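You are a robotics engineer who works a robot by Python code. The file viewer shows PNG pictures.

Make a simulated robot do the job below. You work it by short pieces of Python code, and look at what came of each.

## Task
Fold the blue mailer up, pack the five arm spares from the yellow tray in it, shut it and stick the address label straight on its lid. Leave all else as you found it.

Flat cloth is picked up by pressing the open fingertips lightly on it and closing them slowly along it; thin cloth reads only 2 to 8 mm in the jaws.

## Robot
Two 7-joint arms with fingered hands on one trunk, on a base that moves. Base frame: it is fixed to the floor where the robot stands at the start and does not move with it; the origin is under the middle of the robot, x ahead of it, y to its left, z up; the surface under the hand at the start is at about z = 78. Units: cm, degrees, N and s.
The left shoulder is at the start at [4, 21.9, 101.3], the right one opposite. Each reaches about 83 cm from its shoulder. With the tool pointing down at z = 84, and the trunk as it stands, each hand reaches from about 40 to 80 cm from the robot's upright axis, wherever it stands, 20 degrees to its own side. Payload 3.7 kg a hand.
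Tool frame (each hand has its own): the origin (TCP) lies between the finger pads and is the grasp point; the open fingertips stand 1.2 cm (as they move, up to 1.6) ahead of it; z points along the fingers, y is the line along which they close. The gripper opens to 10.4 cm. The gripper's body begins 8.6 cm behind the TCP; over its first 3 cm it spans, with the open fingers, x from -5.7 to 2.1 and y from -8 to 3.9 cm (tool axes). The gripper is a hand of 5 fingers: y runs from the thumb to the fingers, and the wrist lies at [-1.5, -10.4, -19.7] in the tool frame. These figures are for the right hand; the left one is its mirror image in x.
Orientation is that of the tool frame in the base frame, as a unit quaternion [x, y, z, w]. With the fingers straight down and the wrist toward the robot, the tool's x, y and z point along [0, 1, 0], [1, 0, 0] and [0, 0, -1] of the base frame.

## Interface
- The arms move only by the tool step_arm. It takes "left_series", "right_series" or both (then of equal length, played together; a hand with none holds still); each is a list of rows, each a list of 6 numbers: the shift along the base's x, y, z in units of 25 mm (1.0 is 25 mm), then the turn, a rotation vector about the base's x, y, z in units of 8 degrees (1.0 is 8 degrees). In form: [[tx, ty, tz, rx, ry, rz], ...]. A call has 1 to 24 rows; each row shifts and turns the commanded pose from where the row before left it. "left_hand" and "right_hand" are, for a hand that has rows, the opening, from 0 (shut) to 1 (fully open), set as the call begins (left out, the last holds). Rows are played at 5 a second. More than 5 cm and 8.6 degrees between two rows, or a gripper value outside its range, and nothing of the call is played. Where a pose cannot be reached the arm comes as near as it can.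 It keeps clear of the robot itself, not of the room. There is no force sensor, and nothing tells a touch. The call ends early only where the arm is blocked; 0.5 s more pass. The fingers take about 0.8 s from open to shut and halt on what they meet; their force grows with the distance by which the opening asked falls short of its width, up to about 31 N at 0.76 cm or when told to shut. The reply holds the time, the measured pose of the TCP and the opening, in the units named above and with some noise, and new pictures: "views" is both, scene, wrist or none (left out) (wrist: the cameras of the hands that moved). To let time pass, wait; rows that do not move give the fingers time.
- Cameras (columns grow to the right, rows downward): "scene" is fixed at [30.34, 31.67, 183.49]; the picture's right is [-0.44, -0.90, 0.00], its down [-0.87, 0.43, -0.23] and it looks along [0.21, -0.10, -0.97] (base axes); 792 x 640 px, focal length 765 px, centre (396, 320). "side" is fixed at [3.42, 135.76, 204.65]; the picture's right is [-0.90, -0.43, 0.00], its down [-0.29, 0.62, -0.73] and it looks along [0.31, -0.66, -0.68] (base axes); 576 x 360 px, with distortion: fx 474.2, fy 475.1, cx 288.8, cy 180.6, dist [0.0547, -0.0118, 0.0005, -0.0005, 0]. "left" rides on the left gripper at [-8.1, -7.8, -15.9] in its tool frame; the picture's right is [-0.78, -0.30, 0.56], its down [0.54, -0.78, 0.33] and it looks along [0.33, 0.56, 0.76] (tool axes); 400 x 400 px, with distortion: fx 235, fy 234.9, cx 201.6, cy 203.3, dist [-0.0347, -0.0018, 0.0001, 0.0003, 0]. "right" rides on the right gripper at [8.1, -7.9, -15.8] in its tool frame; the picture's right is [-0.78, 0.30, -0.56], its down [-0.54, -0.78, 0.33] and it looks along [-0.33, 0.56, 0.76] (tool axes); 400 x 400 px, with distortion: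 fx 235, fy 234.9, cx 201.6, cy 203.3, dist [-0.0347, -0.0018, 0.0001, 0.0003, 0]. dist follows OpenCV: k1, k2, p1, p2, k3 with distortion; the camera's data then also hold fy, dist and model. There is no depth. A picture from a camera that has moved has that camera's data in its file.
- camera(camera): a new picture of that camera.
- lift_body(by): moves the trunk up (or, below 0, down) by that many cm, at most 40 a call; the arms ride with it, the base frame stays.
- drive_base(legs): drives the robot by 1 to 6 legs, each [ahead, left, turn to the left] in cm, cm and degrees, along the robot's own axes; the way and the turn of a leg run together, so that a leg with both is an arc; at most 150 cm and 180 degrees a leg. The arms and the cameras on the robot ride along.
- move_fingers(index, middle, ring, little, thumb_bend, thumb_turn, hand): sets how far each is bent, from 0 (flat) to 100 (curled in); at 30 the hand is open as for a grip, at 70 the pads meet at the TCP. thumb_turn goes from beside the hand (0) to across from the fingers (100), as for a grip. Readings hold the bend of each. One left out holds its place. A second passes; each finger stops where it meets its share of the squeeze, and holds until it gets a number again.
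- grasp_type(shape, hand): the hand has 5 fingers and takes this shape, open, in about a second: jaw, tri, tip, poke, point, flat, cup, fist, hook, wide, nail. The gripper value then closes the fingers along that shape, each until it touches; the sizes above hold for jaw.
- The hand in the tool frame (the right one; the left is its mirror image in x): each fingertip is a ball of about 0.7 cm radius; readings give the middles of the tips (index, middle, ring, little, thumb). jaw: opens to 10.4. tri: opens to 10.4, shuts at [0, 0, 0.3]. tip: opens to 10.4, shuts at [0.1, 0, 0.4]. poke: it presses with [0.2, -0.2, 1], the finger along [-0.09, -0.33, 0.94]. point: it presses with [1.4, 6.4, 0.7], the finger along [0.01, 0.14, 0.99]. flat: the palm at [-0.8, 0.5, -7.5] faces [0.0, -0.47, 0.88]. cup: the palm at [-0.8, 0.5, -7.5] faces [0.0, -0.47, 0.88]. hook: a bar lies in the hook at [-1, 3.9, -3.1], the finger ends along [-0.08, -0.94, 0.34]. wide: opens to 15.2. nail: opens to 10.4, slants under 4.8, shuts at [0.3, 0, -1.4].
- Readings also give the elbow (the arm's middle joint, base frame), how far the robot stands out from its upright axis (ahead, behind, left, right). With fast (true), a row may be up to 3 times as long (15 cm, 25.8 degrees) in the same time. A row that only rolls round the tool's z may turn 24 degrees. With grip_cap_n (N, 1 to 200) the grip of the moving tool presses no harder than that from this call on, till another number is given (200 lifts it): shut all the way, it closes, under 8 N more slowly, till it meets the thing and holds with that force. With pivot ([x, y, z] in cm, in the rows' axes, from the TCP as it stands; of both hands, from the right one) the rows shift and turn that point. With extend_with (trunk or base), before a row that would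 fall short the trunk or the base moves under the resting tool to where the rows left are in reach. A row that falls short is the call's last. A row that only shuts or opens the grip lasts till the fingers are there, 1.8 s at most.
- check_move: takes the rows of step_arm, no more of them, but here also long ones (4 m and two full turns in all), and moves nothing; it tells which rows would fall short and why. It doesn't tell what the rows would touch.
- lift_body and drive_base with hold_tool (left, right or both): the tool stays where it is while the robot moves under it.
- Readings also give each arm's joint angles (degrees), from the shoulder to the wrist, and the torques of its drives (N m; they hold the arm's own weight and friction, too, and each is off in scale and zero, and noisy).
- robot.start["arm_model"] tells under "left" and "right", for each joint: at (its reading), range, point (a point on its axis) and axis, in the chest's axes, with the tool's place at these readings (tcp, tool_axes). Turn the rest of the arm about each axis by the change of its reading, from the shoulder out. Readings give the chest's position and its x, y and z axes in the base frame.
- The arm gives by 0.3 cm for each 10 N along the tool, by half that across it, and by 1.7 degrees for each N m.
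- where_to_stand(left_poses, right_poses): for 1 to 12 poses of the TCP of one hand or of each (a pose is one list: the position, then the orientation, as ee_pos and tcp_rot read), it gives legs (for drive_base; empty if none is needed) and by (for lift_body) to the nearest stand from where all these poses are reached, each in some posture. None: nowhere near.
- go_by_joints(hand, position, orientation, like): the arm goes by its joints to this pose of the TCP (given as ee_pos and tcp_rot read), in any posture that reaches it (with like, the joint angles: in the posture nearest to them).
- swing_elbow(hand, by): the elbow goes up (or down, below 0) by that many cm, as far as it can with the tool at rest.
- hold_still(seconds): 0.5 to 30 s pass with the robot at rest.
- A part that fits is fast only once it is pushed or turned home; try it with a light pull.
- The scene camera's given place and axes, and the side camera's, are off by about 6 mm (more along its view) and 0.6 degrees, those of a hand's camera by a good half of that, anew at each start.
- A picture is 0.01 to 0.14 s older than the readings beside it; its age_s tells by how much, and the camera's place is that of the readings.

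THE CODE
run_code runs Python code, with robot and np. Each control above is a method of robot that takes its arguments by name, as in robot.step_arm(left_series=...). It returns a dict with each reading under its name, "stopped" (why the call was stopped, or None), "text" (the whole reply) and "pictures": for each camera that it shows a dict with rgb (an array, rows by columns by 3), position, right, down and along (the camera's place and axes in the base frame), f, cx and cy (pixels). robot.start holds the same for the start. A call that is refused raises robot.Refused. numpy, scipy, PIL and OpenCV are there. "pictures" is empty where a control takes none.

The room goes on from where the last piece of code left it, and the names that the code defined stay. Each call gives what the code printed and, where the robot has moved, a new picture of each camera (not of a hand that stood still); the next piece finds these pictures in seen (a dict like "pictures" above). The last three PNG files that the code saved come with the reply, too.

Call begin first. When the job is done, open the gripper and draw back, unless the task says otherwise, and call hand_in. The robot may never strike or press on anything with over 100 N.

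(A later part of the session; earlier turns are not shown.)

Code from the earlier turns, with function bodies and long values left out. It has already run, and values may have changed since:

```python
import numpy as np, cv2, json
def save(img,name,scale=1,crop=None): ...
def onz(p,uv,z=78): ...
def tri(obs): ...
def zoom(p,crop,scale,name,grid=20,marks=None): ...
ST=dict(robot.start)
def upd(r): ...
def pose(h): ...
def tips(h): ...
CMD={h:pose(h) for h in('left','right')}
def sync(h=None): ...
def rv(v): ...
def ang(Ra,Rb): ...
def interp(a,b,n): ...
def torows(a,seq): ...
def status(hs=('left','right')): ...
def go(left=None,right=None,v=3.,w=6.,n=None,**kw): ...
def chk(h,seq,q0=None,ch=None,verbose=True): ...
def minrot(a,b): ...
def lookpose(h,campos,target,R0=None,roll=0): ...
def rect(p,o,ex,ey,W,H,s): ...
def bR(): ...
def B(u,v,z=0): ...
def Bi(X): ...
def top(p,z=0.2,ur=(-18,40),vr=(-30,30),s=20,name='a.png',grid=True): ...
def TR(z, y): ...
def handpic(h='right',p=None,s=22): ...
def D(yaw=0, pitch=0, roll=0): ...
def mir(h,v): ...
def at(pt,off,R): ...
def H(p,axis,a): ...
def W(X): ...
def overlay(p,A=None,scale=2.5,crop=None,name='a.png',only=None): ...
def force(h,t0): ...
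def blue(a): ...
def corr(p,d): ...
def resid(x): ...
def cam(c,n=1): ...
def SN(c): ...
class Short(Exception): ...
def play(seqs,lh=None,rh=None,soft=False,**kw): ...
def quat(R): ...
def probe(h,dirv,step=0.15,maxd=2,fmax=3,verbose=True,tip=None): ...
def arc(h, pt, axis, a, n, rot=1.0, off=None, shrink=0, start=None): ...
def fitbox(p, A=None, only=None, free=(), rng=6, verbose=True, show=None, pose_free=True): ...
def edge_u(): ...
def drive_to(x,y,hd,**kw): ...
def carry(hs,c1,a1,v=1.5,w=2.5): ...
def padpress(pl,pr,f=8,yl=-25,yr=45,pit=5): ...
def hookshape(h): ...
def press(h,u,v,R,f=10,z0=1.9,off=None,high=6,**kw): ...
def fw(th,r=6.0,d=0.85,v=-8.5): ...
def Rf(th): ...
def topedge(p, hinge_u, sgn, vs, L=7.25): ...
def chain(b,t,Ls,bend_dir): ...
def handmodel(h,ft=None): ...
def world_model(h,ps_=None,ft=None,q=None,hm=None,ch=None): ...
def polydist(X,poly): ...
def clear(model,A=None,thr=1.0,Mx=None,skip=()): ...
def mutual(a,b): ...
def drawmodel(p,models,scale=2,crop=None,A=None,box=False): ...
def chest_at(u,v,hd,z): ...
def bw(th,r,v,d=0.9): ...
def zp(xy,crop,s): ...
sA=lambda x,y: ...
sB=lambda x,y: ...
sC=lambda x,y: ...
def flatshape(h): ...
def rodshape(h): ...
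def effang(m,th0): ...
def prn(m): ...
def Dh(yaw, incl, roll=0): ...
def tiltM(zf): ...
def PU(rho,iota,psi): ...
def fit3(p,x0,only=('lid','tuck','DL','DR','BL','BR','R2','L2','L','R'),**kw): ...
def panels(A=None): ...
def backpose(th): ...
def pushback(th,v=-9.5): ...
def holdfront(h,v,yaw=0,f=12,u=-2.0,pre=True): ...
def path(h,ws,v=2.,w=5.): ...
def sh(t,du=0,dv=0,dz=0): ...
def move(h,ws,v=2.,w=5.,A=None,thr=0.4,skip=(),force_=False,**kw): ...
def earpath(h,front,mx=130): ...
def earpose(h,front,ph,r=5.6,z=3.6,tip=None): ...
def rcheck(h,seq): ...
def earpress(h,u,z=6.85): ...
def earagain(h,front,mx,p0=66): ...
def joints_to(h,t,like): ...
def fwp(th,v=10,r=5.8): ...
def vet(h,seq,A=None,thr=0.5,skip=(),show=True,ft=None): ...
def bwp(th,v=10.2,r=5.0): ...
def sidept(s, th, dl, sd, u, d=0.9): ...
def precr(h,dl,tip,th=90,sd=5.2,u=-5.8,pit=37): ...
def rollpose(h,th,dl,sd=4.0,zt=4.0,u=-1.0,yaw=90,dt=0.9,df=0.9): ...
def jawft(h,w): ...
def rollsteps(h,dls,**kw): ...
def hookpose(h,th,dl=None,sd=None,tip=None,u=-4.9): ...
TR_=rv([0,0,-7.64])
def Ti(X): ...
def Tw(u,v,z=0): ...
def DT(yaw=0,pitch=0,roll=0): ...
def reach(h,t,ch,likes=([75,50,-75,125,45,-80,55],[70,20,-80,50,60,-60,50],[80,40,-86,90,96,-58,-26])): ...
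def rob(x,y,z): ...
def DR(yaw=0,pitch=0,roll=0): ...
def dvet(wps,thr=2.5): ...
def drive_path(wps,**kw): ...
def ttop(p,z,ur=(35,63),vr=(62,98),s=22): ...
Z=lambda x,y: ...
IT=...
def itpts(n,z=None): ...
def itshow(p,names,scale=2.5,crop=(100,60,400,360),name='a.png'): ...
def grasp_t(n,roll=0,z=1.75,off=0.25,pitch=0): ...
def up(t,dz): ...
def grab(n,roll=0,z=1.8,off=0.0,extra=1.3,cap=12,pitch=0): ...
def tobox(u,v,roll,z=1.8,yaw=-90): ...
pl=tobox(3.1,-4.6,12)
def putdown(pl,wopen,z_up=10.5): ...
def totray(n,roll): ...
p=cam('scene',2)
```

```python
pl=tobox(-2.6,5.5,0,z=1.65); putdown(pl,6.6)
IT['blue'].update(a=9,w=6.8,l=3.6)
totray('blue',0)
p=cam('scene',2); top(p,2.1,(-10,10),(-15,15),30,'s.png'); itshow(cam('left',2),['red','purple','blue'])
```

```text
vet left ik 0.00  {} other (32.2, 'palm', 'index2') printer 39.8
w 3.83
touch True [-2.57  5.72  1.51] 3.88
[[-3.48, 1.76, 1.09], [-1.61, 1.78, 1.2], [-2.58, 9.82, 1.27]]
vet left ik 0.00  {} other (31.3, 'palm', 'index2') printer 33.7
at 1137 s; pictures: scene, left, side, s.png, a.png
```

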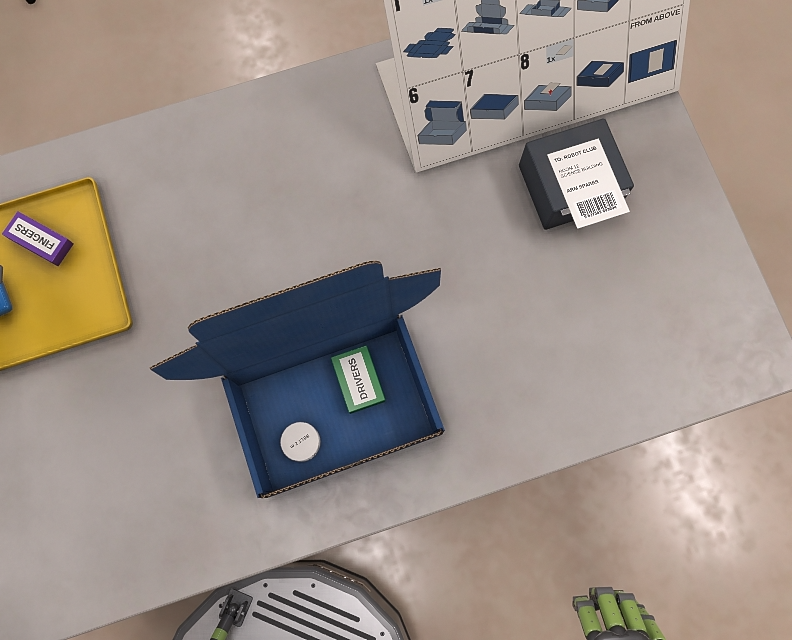

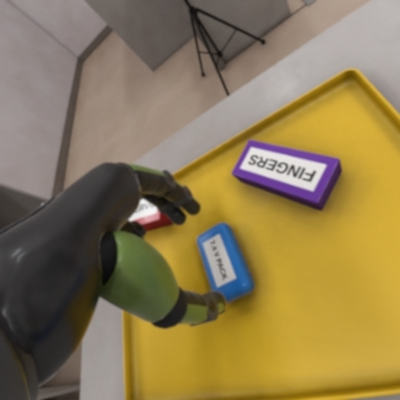

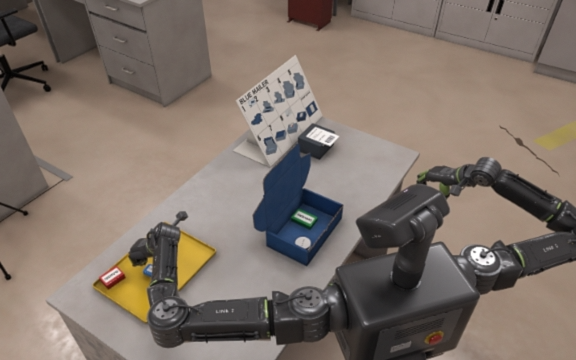

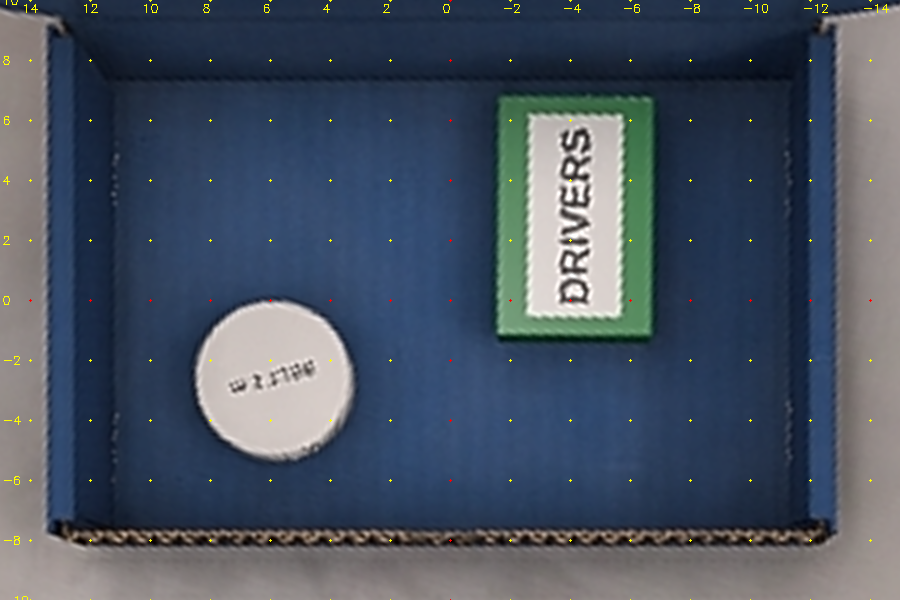

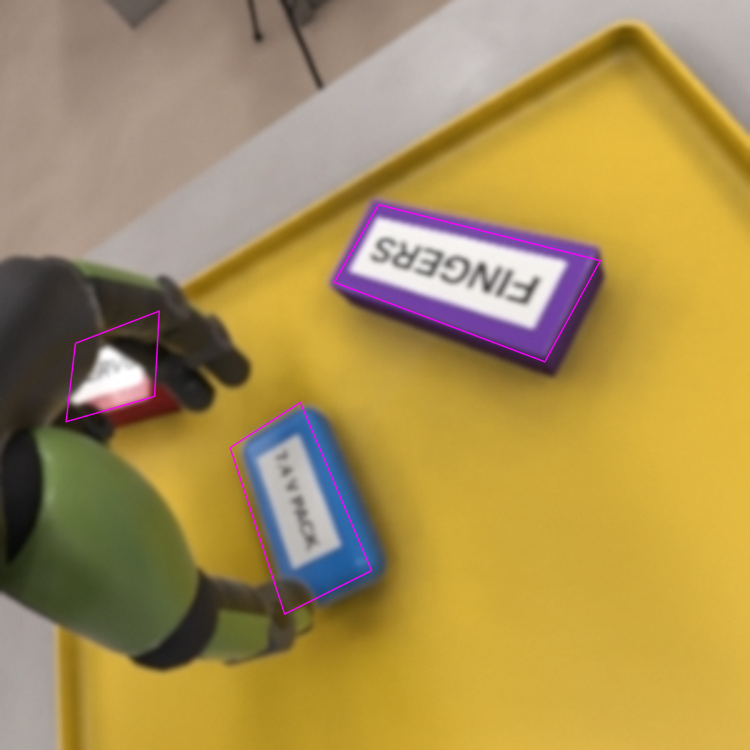

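```python
IT['blue']['c']=(48.05,81.5)
g=grab('blue',0,z=1.6,extra=1.4,cap=14)
zoom(cam('left',2),(100,100,350,350),3.5,'a.png')
for v in (-3.2,-3.6): vet('left',[(B(-3.6,v,1.6),D(-90,0,0))],None,0.6,ft=np.array(ST['left_fingertips'])+np.array([[0,.6,0],[0,.6,0],[0,0,0],[0,0,0],[0,-.6,0]]))
```

```text
vet left ik 0.00  {} other (45.7, 'upper', 'upper') printer 68.0
down [[52.86, 81.23, 1.41], [52.57, 83.01, 1.5], [43.17, 80.56, 1.56]] F [-3.04  0.32  1.98]
shut 6.47 [[51.99, 81.17, 1.46], [51.83, 82.79, 1.44], [43.99, 80.86, 1.51]]
lifted 6.47
vet left ik 0.00  {'base:middle3': 0.2, 'base:index3': 0.3, 'base:thumb3': 0.3, 'table:middle3': 0.4, 'table:index3': 0.5, 'table:thumb3': 0.5} other (27.0, 'camera', 'index2') printer 31.0
vet left ik 0.00  {'base:middle3': 0.2, 'base:index3': 0.3, 'base:thumb3': 0.3, 'table:middle3': 0.4, 'table:index3': 0.5, 'table:thumb3': 0.5} other (26.7, 'camera', 'index2') printer 30.6
at 1143 s; pictures: scene, left, side, a.png
```

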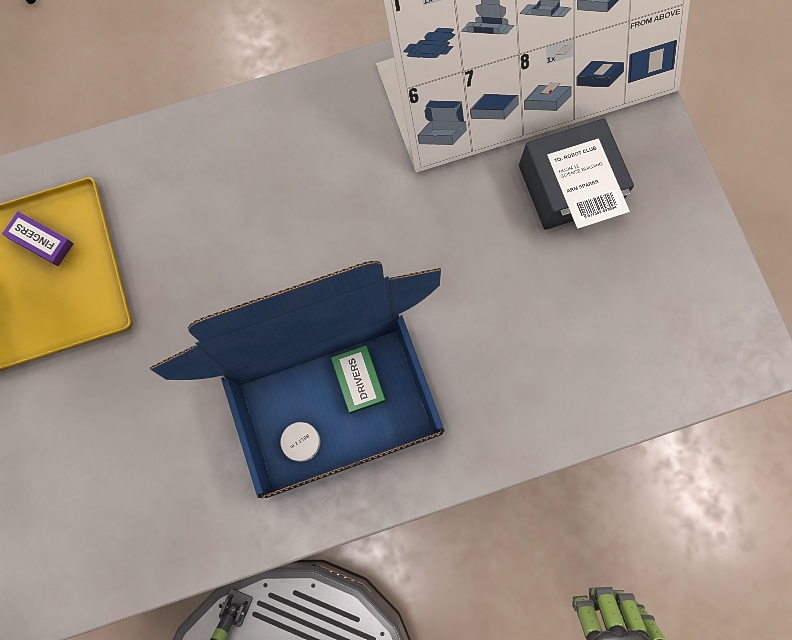

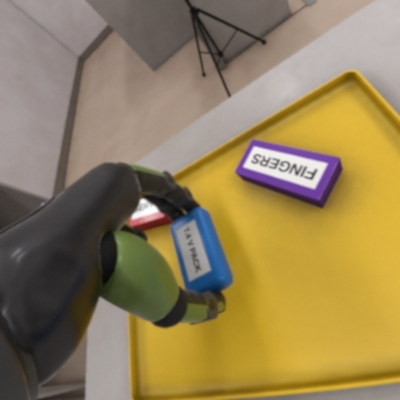

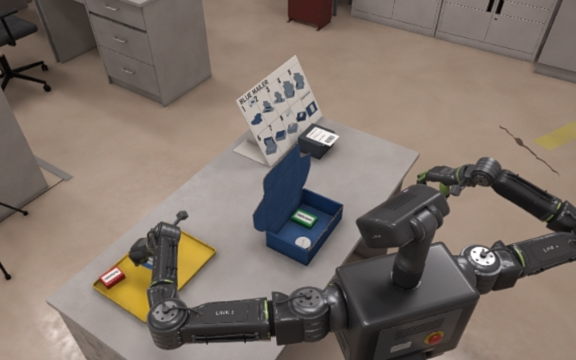

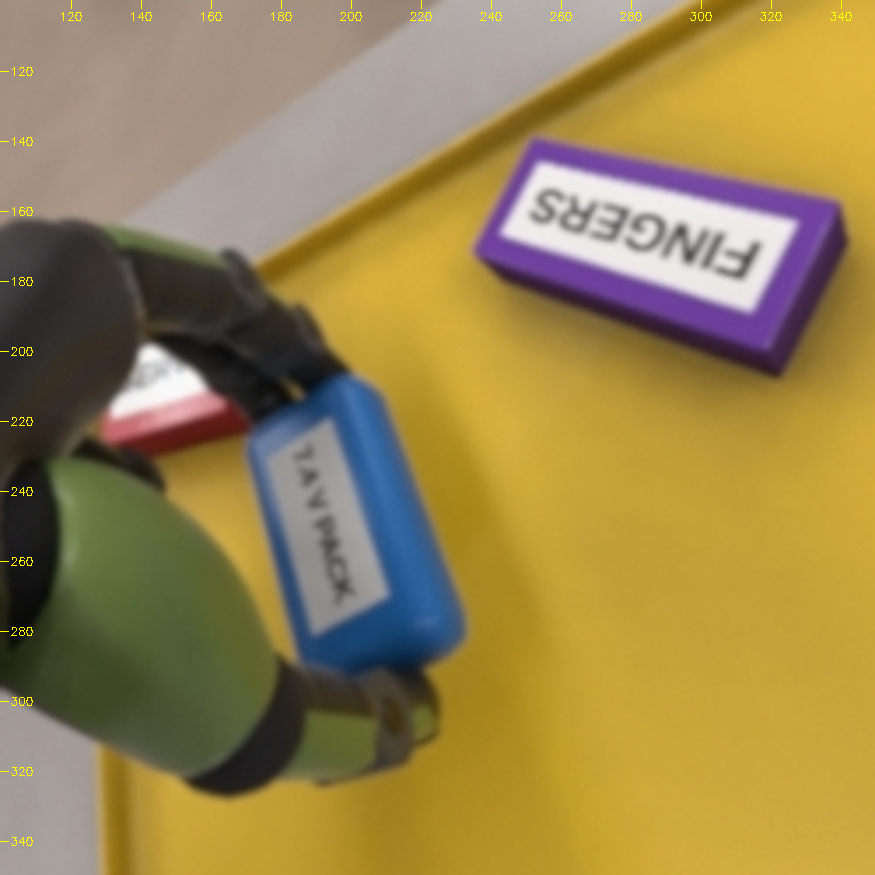

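```python
pl=tobox(-3.6,-3.7,0,z=1.6); putdown(pl,7.7)
totray('red',12)
p=cam('scene',2); top(p,2.1,(-10,10),(-15,15),30,'s.png'); pr_=cam('left',3); itshow(pr_,['red','purple']); status(['left'])
```

```text
vet left ik 0.00  {} other (26.2, 'camera', 'index1') printer 31.1
w 6.35
touch True [-3.67 -3.42  1.55] 6.33
[[-4.74, -8.21, 1.32], [-2.99, -8.16, 1.25], [-3.81, 0.95, 1.38]]
vet left ik 0.01  {} other (29.0, 'palm', 'index2') printer 32.3
left p [92.62 78.39 83.66] err [ 0.12  0.08 -0.04] 0.4deg w 7.71 q [ 75  70 -76  49  67 -52  11]
at 1169 s; pictures: scene, left, side, s.png, a.png
```

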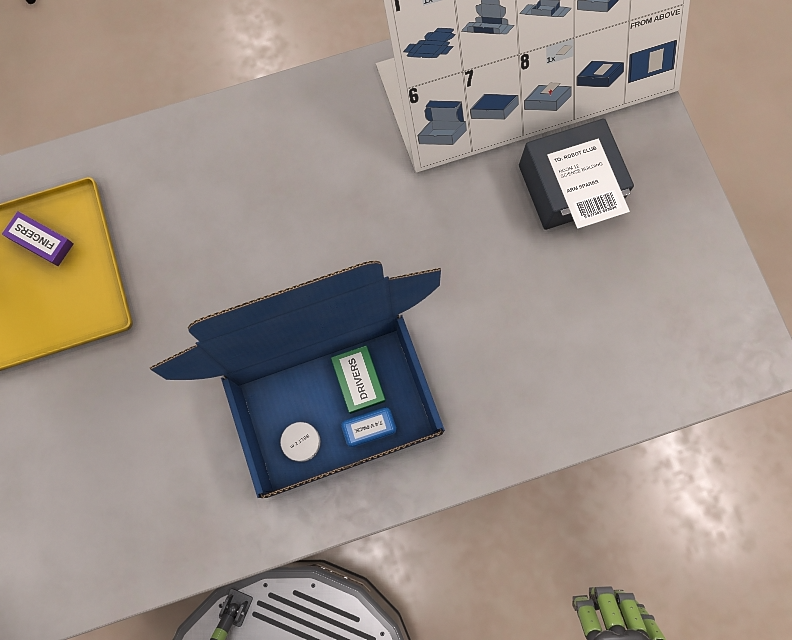

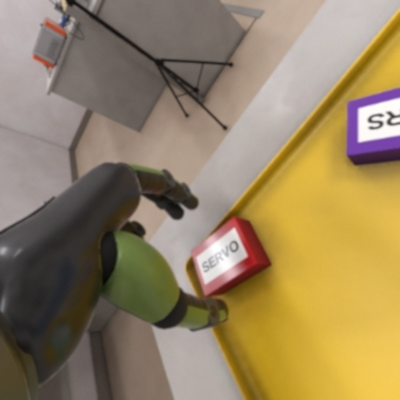

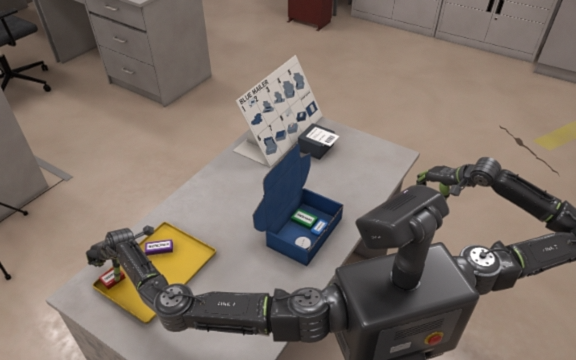

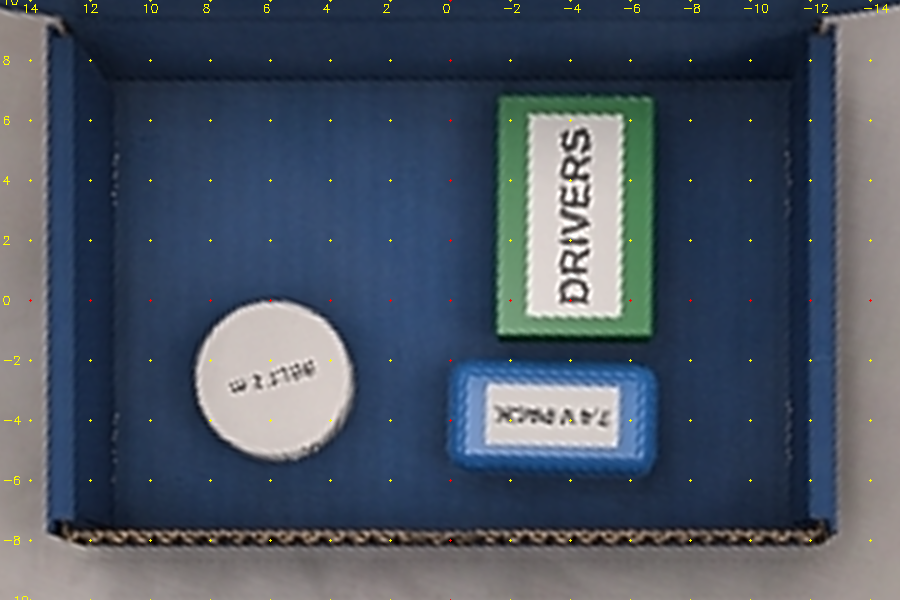

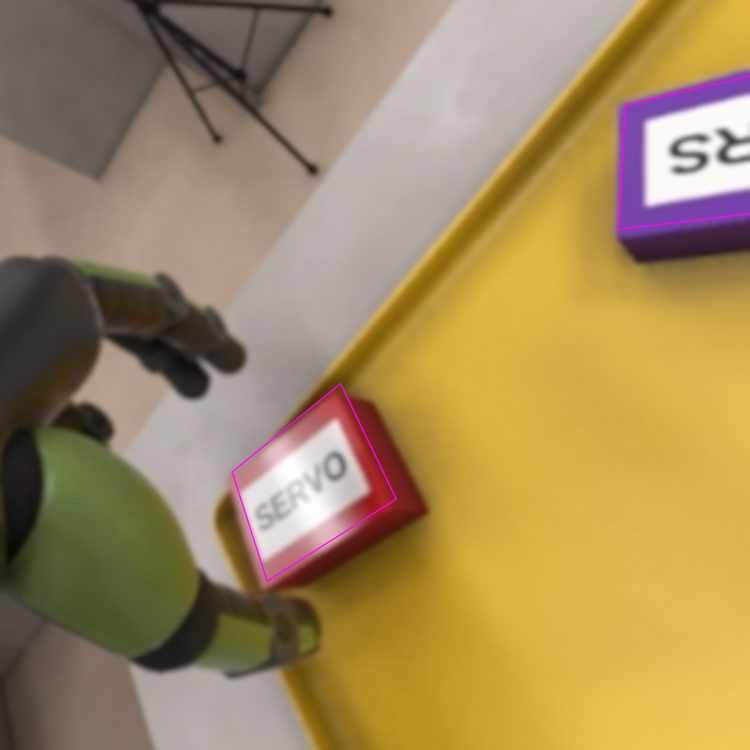

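```python
h='left'; IT['red']['c']=(57.9,90.1); g=grasp_t('red',0,2.15,0,6)
move(h,[up(g,2)],v=2,w=5,lh=6.0/10.4,thr=0.3); go(left=g,v=0.7); print(Ti(tips(h))[[0,1,4]].round(2).tolist())
go(left=(None,None),lh=0,n=5,grip_cap_n=8); print('shut',ST['left_grip_width'],Ti(tips(h))[[0,1,4]].round(2).tolist())
go(left=(CMD[h][0]+TR_@[-3.5,-1,0.1],None),v=0.8); print(ST['left_grip_width'],Ti(tips(h))[[0,1,4]].round(2).tolist())
go(left=(None,None),lh=6.2/10.4,n=3)
IT['red']['c']=(54.4,89.1)
go(left=up(grasp_t('red',12),3),v=1.5,w=5); itshow(cam('left',3),['red','purple'])
```

```text
vet left ik 0.00  {} other (45.5, 'upper', 'upper') printer 77.2
[[61.24, 88.65, 2.07], [61.57, 90.28, 2.15], [54.1, 90.81, 1.54]]
shut 4.45 [[60.59, 88.68, 2.21], [60.97, 90.42, 2.29], [55.04, 90.37, 1.67]]
4.32 [[57.16, 87.66, 2.25], [57.5, 89.45, 2.27], [51.66, 89.57, 1.73]]
at 1177 s; pictures: scene, left, side, a.png
```

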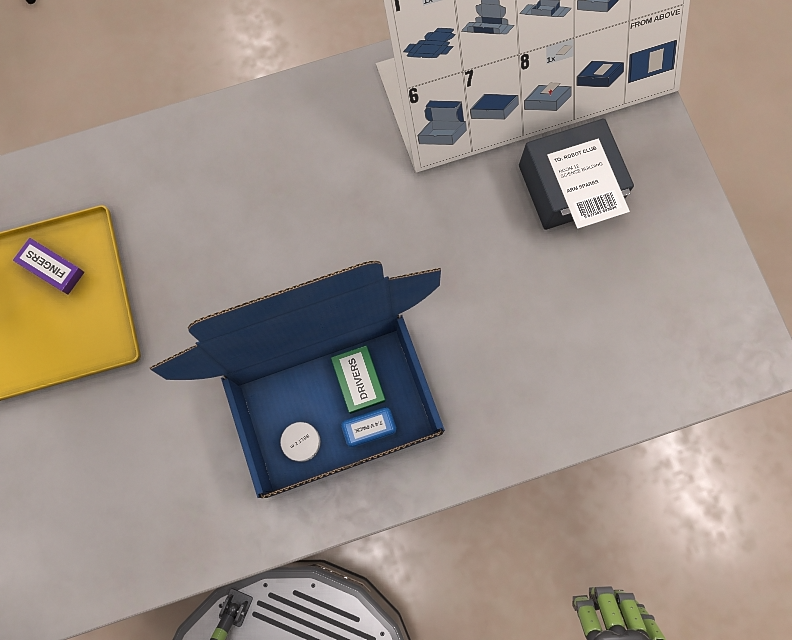

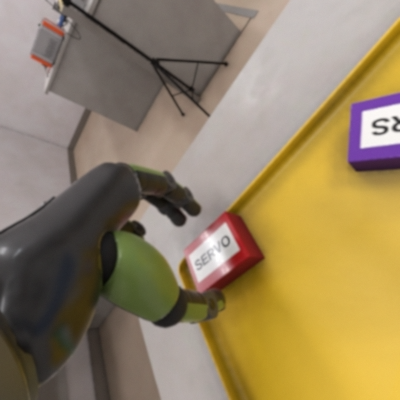

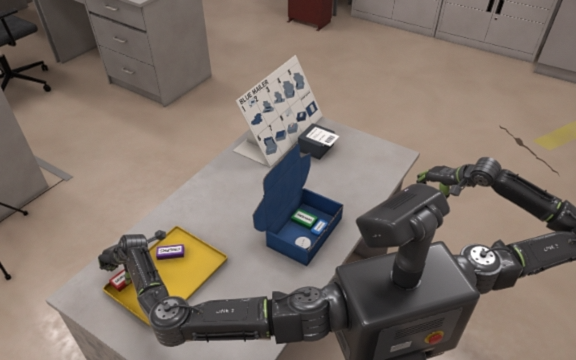

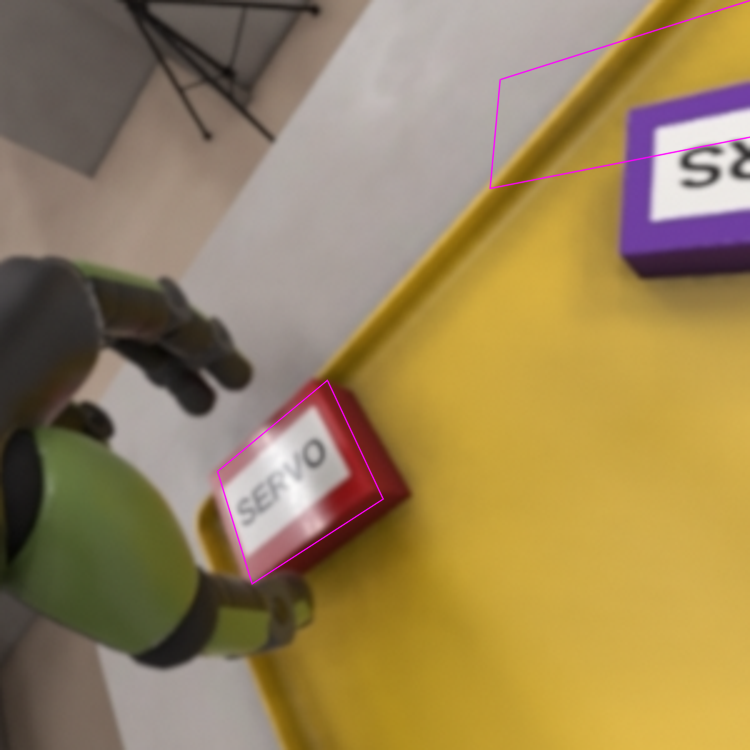

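```python
pr_=cam('left',3); p=cam('scene',3); Z2=lambda x,y:(100+x/2.5-.5,60+y/2.5-.5)
X=Ti(onz(pr_,[Z2(*q) for q in((209,466),(319,380),(371,484),(246,578))],80.35)); print(X,X.mean(0),np.degrees(np.arctan2(*(X[1]-X[2])[[1,0]])),np.degrees(np.arctan2(*(X[0]-X[3])[[1,0]])))
save(np.hstack([ttop(pr_,2.3,(44,62),(64,98),20),ttop(p,2.3,(44,62),(60,80),20)]),'a.png')
save(np.hstack([ttop(pr_,1.15,(28,62),(60,100),16),ttop(p,1.15,(28,62),(58,84),16)]),'b.png')
```

```text
[[57.75 92.    2.35]
 [56.33 85.89  2.35]
 [52.2  86.55  2.35]
 [53.09 92.75  2.35]] [54.84 89.3   2.35] -9.174779241325748 -9.079829768683688
at 1177 s; pictures: a.png, b.png
```

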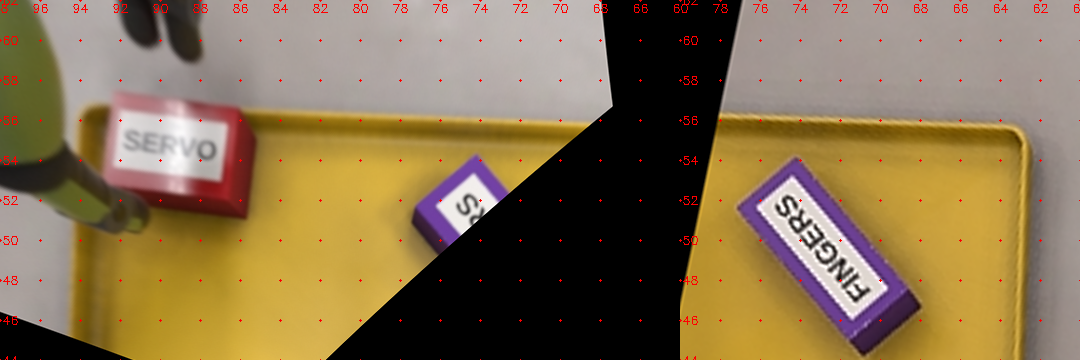

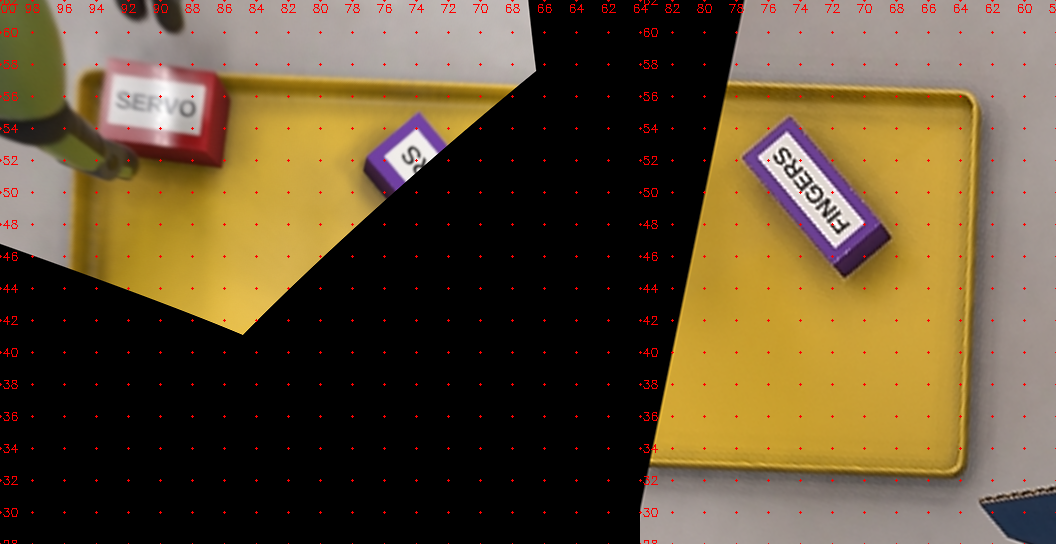

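```python
h='left'; IT['red'].update(c=(54.8,89.3),a=-10); IT['purple'].update(c=(49.8,72.9),a=-51)
g=grasp_t('red',0,2.1,1.2,6)
move(h,[up(g,2)],v=2,w=5,lh=6.0/10.4,thr=0.3); go(left=g,v=0.7); print(Ti(tips(h))[[0,1,4]].round(2).tolist())
go(left=(None,None),lh=0,n=5,grip_cap_n=10); print('shut',ST['left_grip_width'],Ti(tips(h))[[0,1,4]].round(2).tolist())
a=itshow(cam('left',1),[],name=None)
go(left=up(CMD[h],1.5),v=0.5); print(ST['left_grip_width'])
save(np.hstack([a,itshow(cam('left',1),[],name=None)]),'a.png')
```

```text
vet left ik 0.00  {} other (45.7, 'upper', 'upper') printer 75.5
[[58.14, 86.59, 2.06], [58.45, 88.33, 2.05], [50.96, 88.78, 1.41]]
shut 4.11 [[57.23, 86.8, 2.06], [57.39, 88.47, 2.04], [51.73, 88.62, 1.48]]
4.03
at 1182 s; pictures: scene, left, side, a.png
```

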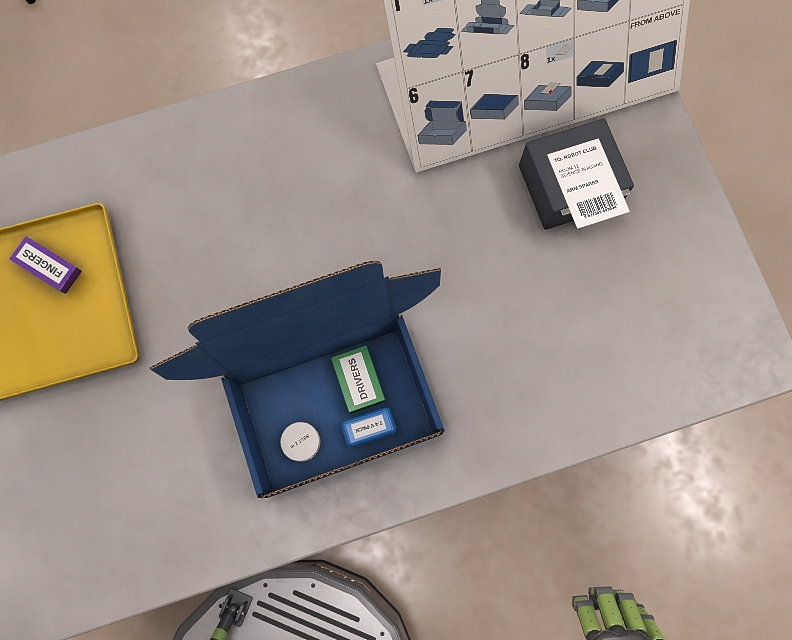

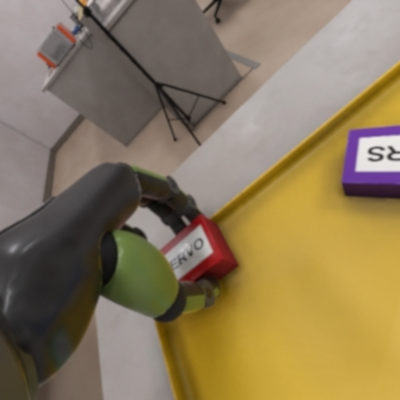

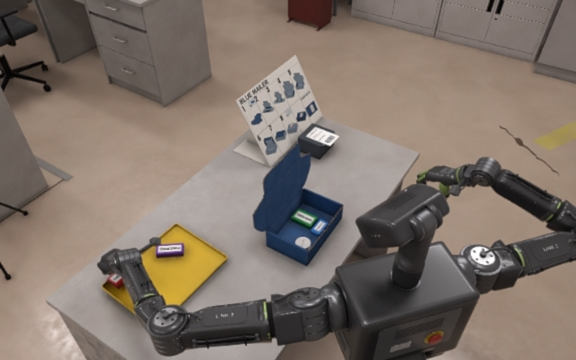

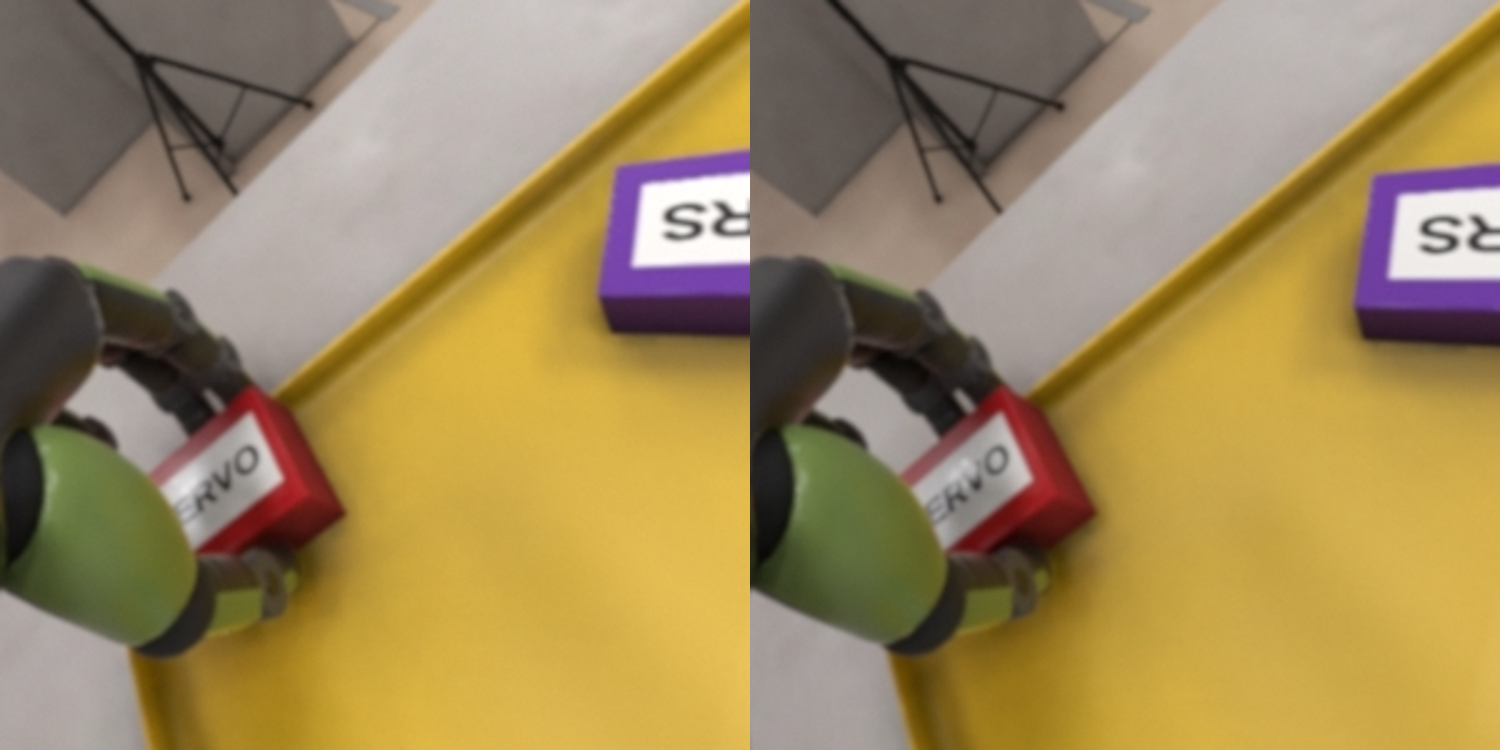

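```python
pl_=cam('left',4); ps=cam('side',4); p=cam('scene',2)
zoom(pl_,(140,170,260,320),7,'a.png'); zoom(ps,(80,215,240,335),6,'b.png')
for n,a,b in (('NR',(135,361),(227,257.5)),('FR',(101.5,204),(175.5,225))):
    X,e=tri([(p,a),(ps,b)]); print(n,Ti(X),e)
print(ST['left_bend'],Ti(tips('left')))
go(left=up(CMD['left'],-1.4),v=0.5)
ps2=cam('side',4); zoom(ps2,(80,215,240,335),6,'c.png')
```

```text
NR [32.27 64.46  1.29] [np.float64(0.19140847091935517), np.float64(0.07932371138772716)]
FR [56.08 63.37  1.8 ] [np.float64(0.09343214665268278), np.float64(0.03704126621751438)]
[54.0, 56.0, 100.0, 100.0, 54.0, 100.0] [[57.22 86.94  3.56]
 [57.38 88.61  3.54]
 [53.94 90.82  9.98]
 [53.99 92.08 10.65]
 [51.72 88.76  2.99]]
at 1183 s; pictures: scene, left, side, a.png, b.png, c.png
```

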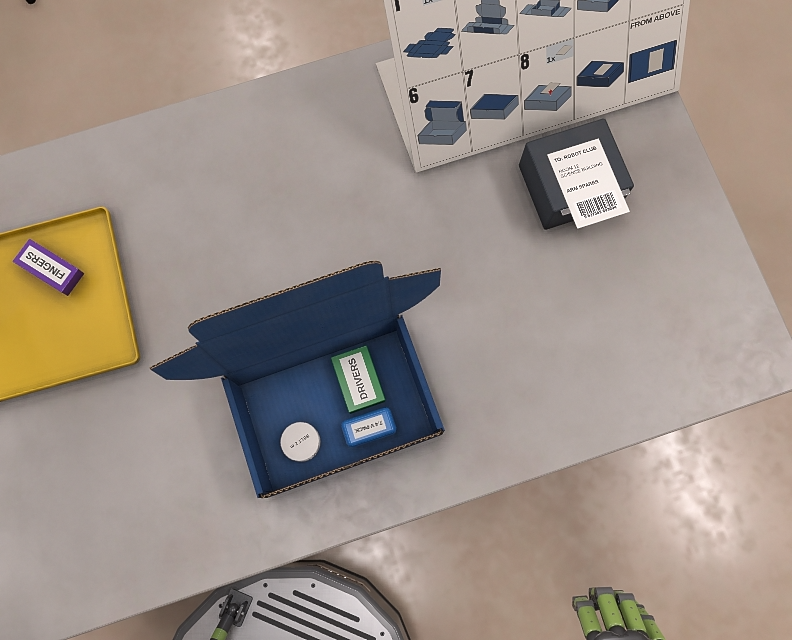

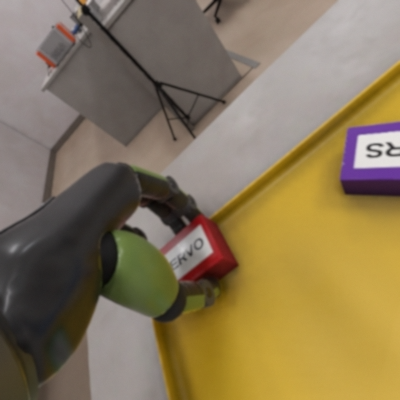

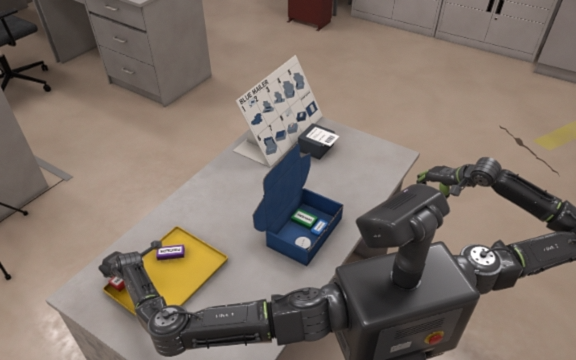

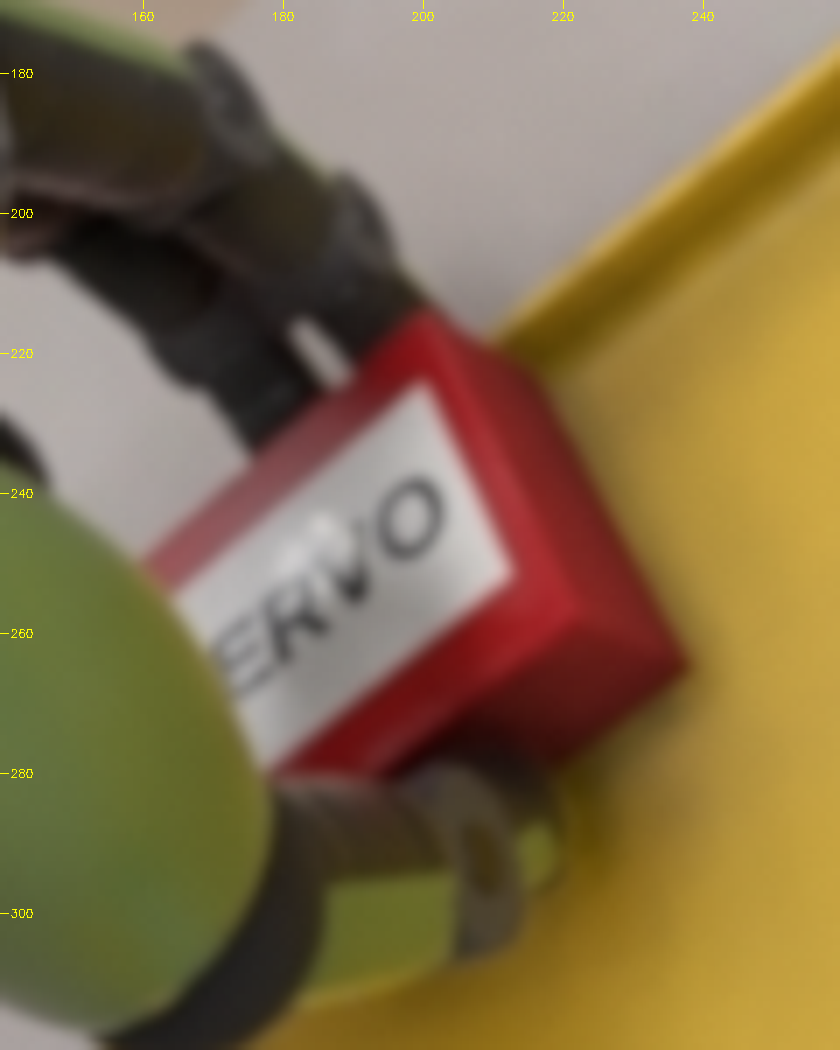

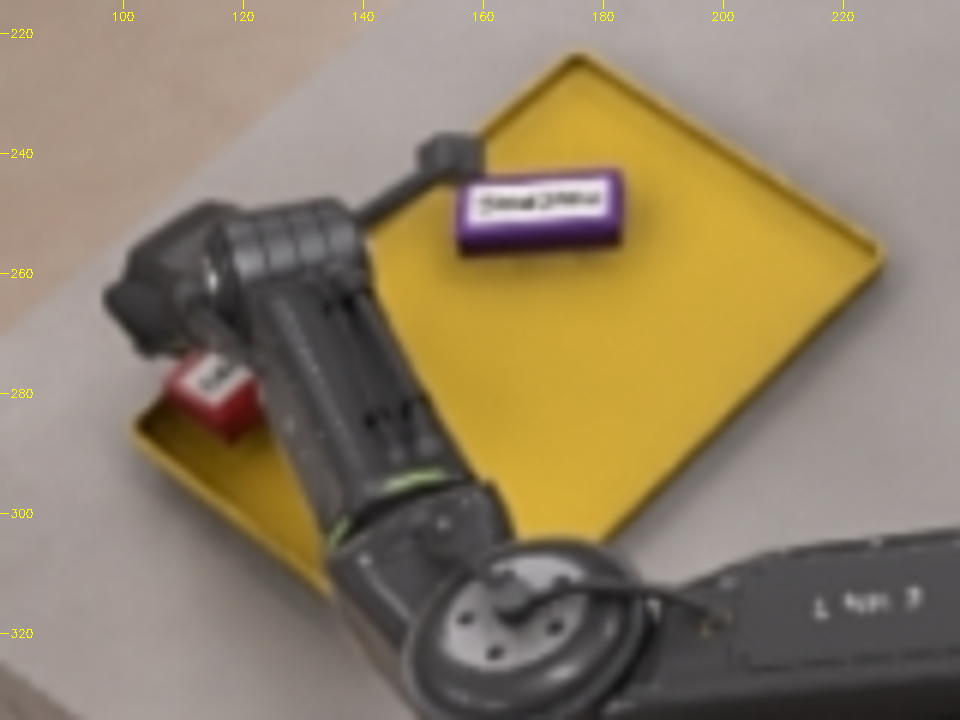

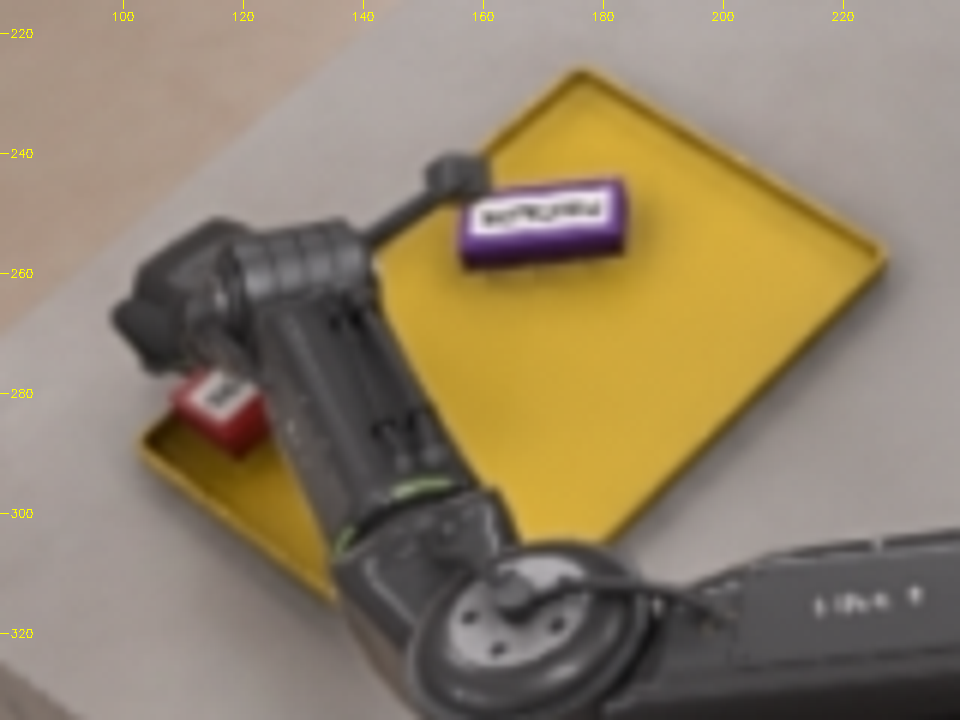

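```python
h='left'; go(left=up(CMD[h],-0.1),lh=6.2/10.4,n=3); go(left=up(CMD[h],3.5),v=1.2)
pr_=cam('left',4); save(np.hstack([ttop(pr_,2.35,(48,62),(82,98),35),ttop(pr_,1.15,(48,62),(82,98),35)]),'a.png')
IT['red2']=dict(IT['red'],a=-100,w=6.2,l=4.55)
for roll in (15,22,28):
    g=grasp_t('red2',roll,1.9); print(roll,end=' '); vet(h,path(h,[up(g,5),g]),None,0.3); print(chk(h,path(h,[up(g,5),g]),verbose=False)[0].round())
```

```text
15 vet left ik 4.42 [  75.   55.  -12.    2.   62.  -89. -125.] {} other (44.8, 'upper', 'upper') printer 78.4
left hand would fall short: row 15, 16, 17, 18, 19, 21 (row 15: the arm is stretched; short by 0.1 cm and 4.0 degrees; no clear posture reaches the last pose from here; it does with the base 7.1 cm ahead and 7.1 to the left; it does with the tool turned by [13.0, -26.0, 6.0] degrees about the base axes; with extend_with the robot looks for a place from which the rows are in reach)
left fingertips at the last pose, as now bent (base frame): [[87.2, 74.7, 79.4], [88.9, 74.2, 79.8], [90.2, 78.5, 86.0], [91.1, 78.4, 86.9], [90.4, 81.9, 79.7]]
[  74.   55.  -13.    4.   65.  -88. -124.]
22 vet left ik 2.59 [  73.   55.  -12.    2.   68.  -84. -129.] {} other (44.8, 'upper', 'upper') printer 78.3
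left hand would fall short: row 18, 21 (row 18: the arm is stretched; short by 0.3 cm and 5.0 degrees; no clear posture reaches the last pose from here; it does with the base 7.1 cm ahead and 7.1 to the left; it does with the tool turned by [12.0, -26.0, 8.0] degrees about the base axes; with extend_with the robot looks for a place from which the rows are in reach)
left fingertips at the last pose, as now bent (base frame): [[87.3, 74.7, 79.1], [88.9, 74.2, 79.8], [89.5, 78.8, 85.9], [90.3, 78.6, 86.9], [90.4, 81.9, 79.5]]
[  71.   56.  -13.    4.   71.  -84. -129.]
28 vet left ik 0.59 [  65.   60.  -47.   12.  112.  -77. -129.] {'table:index3': 0.2} other (45.0, 'upper', 'upper') printer 78.2
left hand would fall short: row 21 (row 21: the arm is stretched; short by 0.9 cm and 0.0 degrees; the last pose is in reach with the trunk moved by -5.0 cm; with extend_with the robot looks for a place from which the rows are in reach)
left fingertips at the last pose, as now bent (base frame): [[87.4, 74.7, 79.0], [88.9, 74.2, 79.9], [88.9, 78.9, 85.9], [89.6, 78.8, 86.9], [90.5, 81.9, 79.5]]
[  66.   60.  -50.   12.  115.  -76. -130.]
at 1187 s; pictures: scene, left, side, a.png
```

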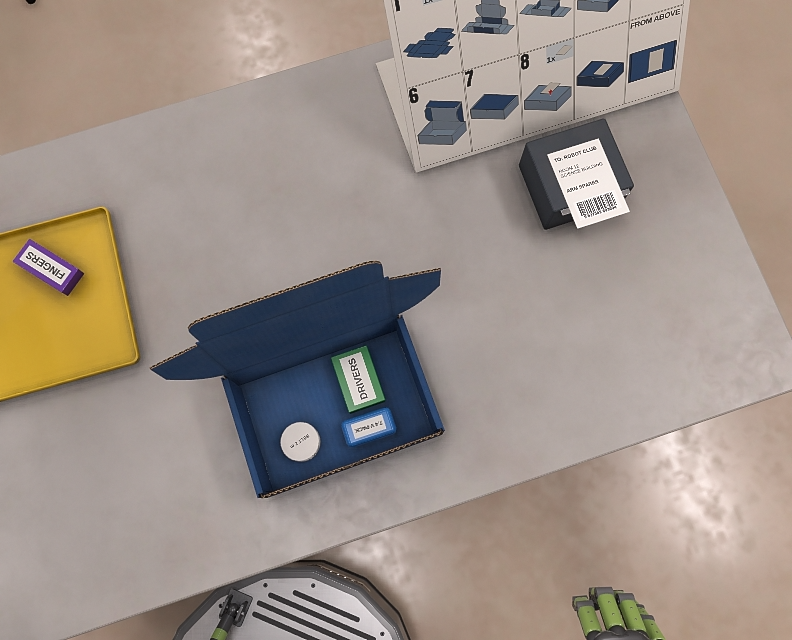

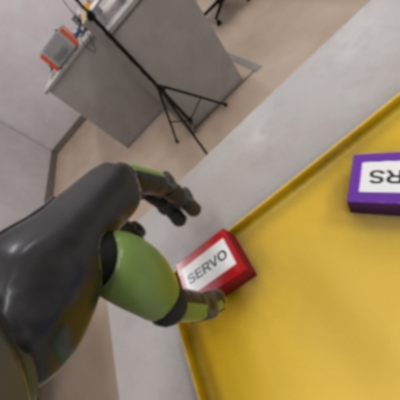

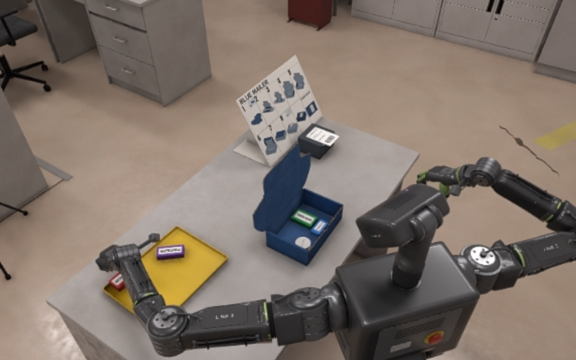

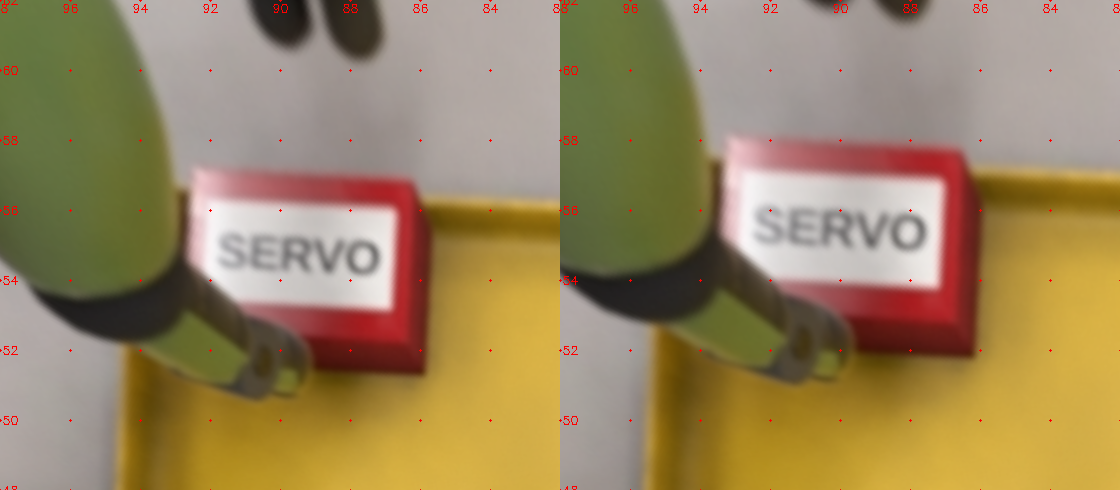

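```python
h='left'; go(left=up(CMD[h],9),v=2.5)
upd(robot.lift_body(by=-7)); sync(); print(ST['chest position'],Ti(pose(h)[0]),Ti(pose('right')[0]))
drive_path([(*Tw(-24.5,73)[:2],-49)])
IT['red2']=dict(c=(54.75,89.3),a=-93,w=6.2,l=4.55,top=2.35)
for roll in (15,20,25):
    g=grasp_t('red2',roll,1.9); print(roll,end=' '); vet(h,path(h,[up(g,5),g]),None,0.1); print(chk(h,path(h,[up(g,5),g]),verbose=False)[0].round())
```

```text
[5.85, 68.63, 101.19] [54.56 88.05  7.57] [-16.71  21.54  14.14]
drive {} printer 44.7
stand [8.57, 72.61, -48.8] None
15 vet left ik 0.00  {} other (45.4, 'upper', 'upper') printer 80.9
[ 75.  68. -63.  33. 113. -79. -97.]
20 vet left ik 0.00  {} other (45.6, 'upper', 'upper') printer 80.9
[ 71.  74. -64.  44. 118. -71. -96.]
25 vet left ik 0.00  {} other (45.8, 'upper', 'upper') printer 80.9
[ 68.  79. -66.  52. 122. -63. -97.]
at 1191 s; pictures: scene, right, left, side
```

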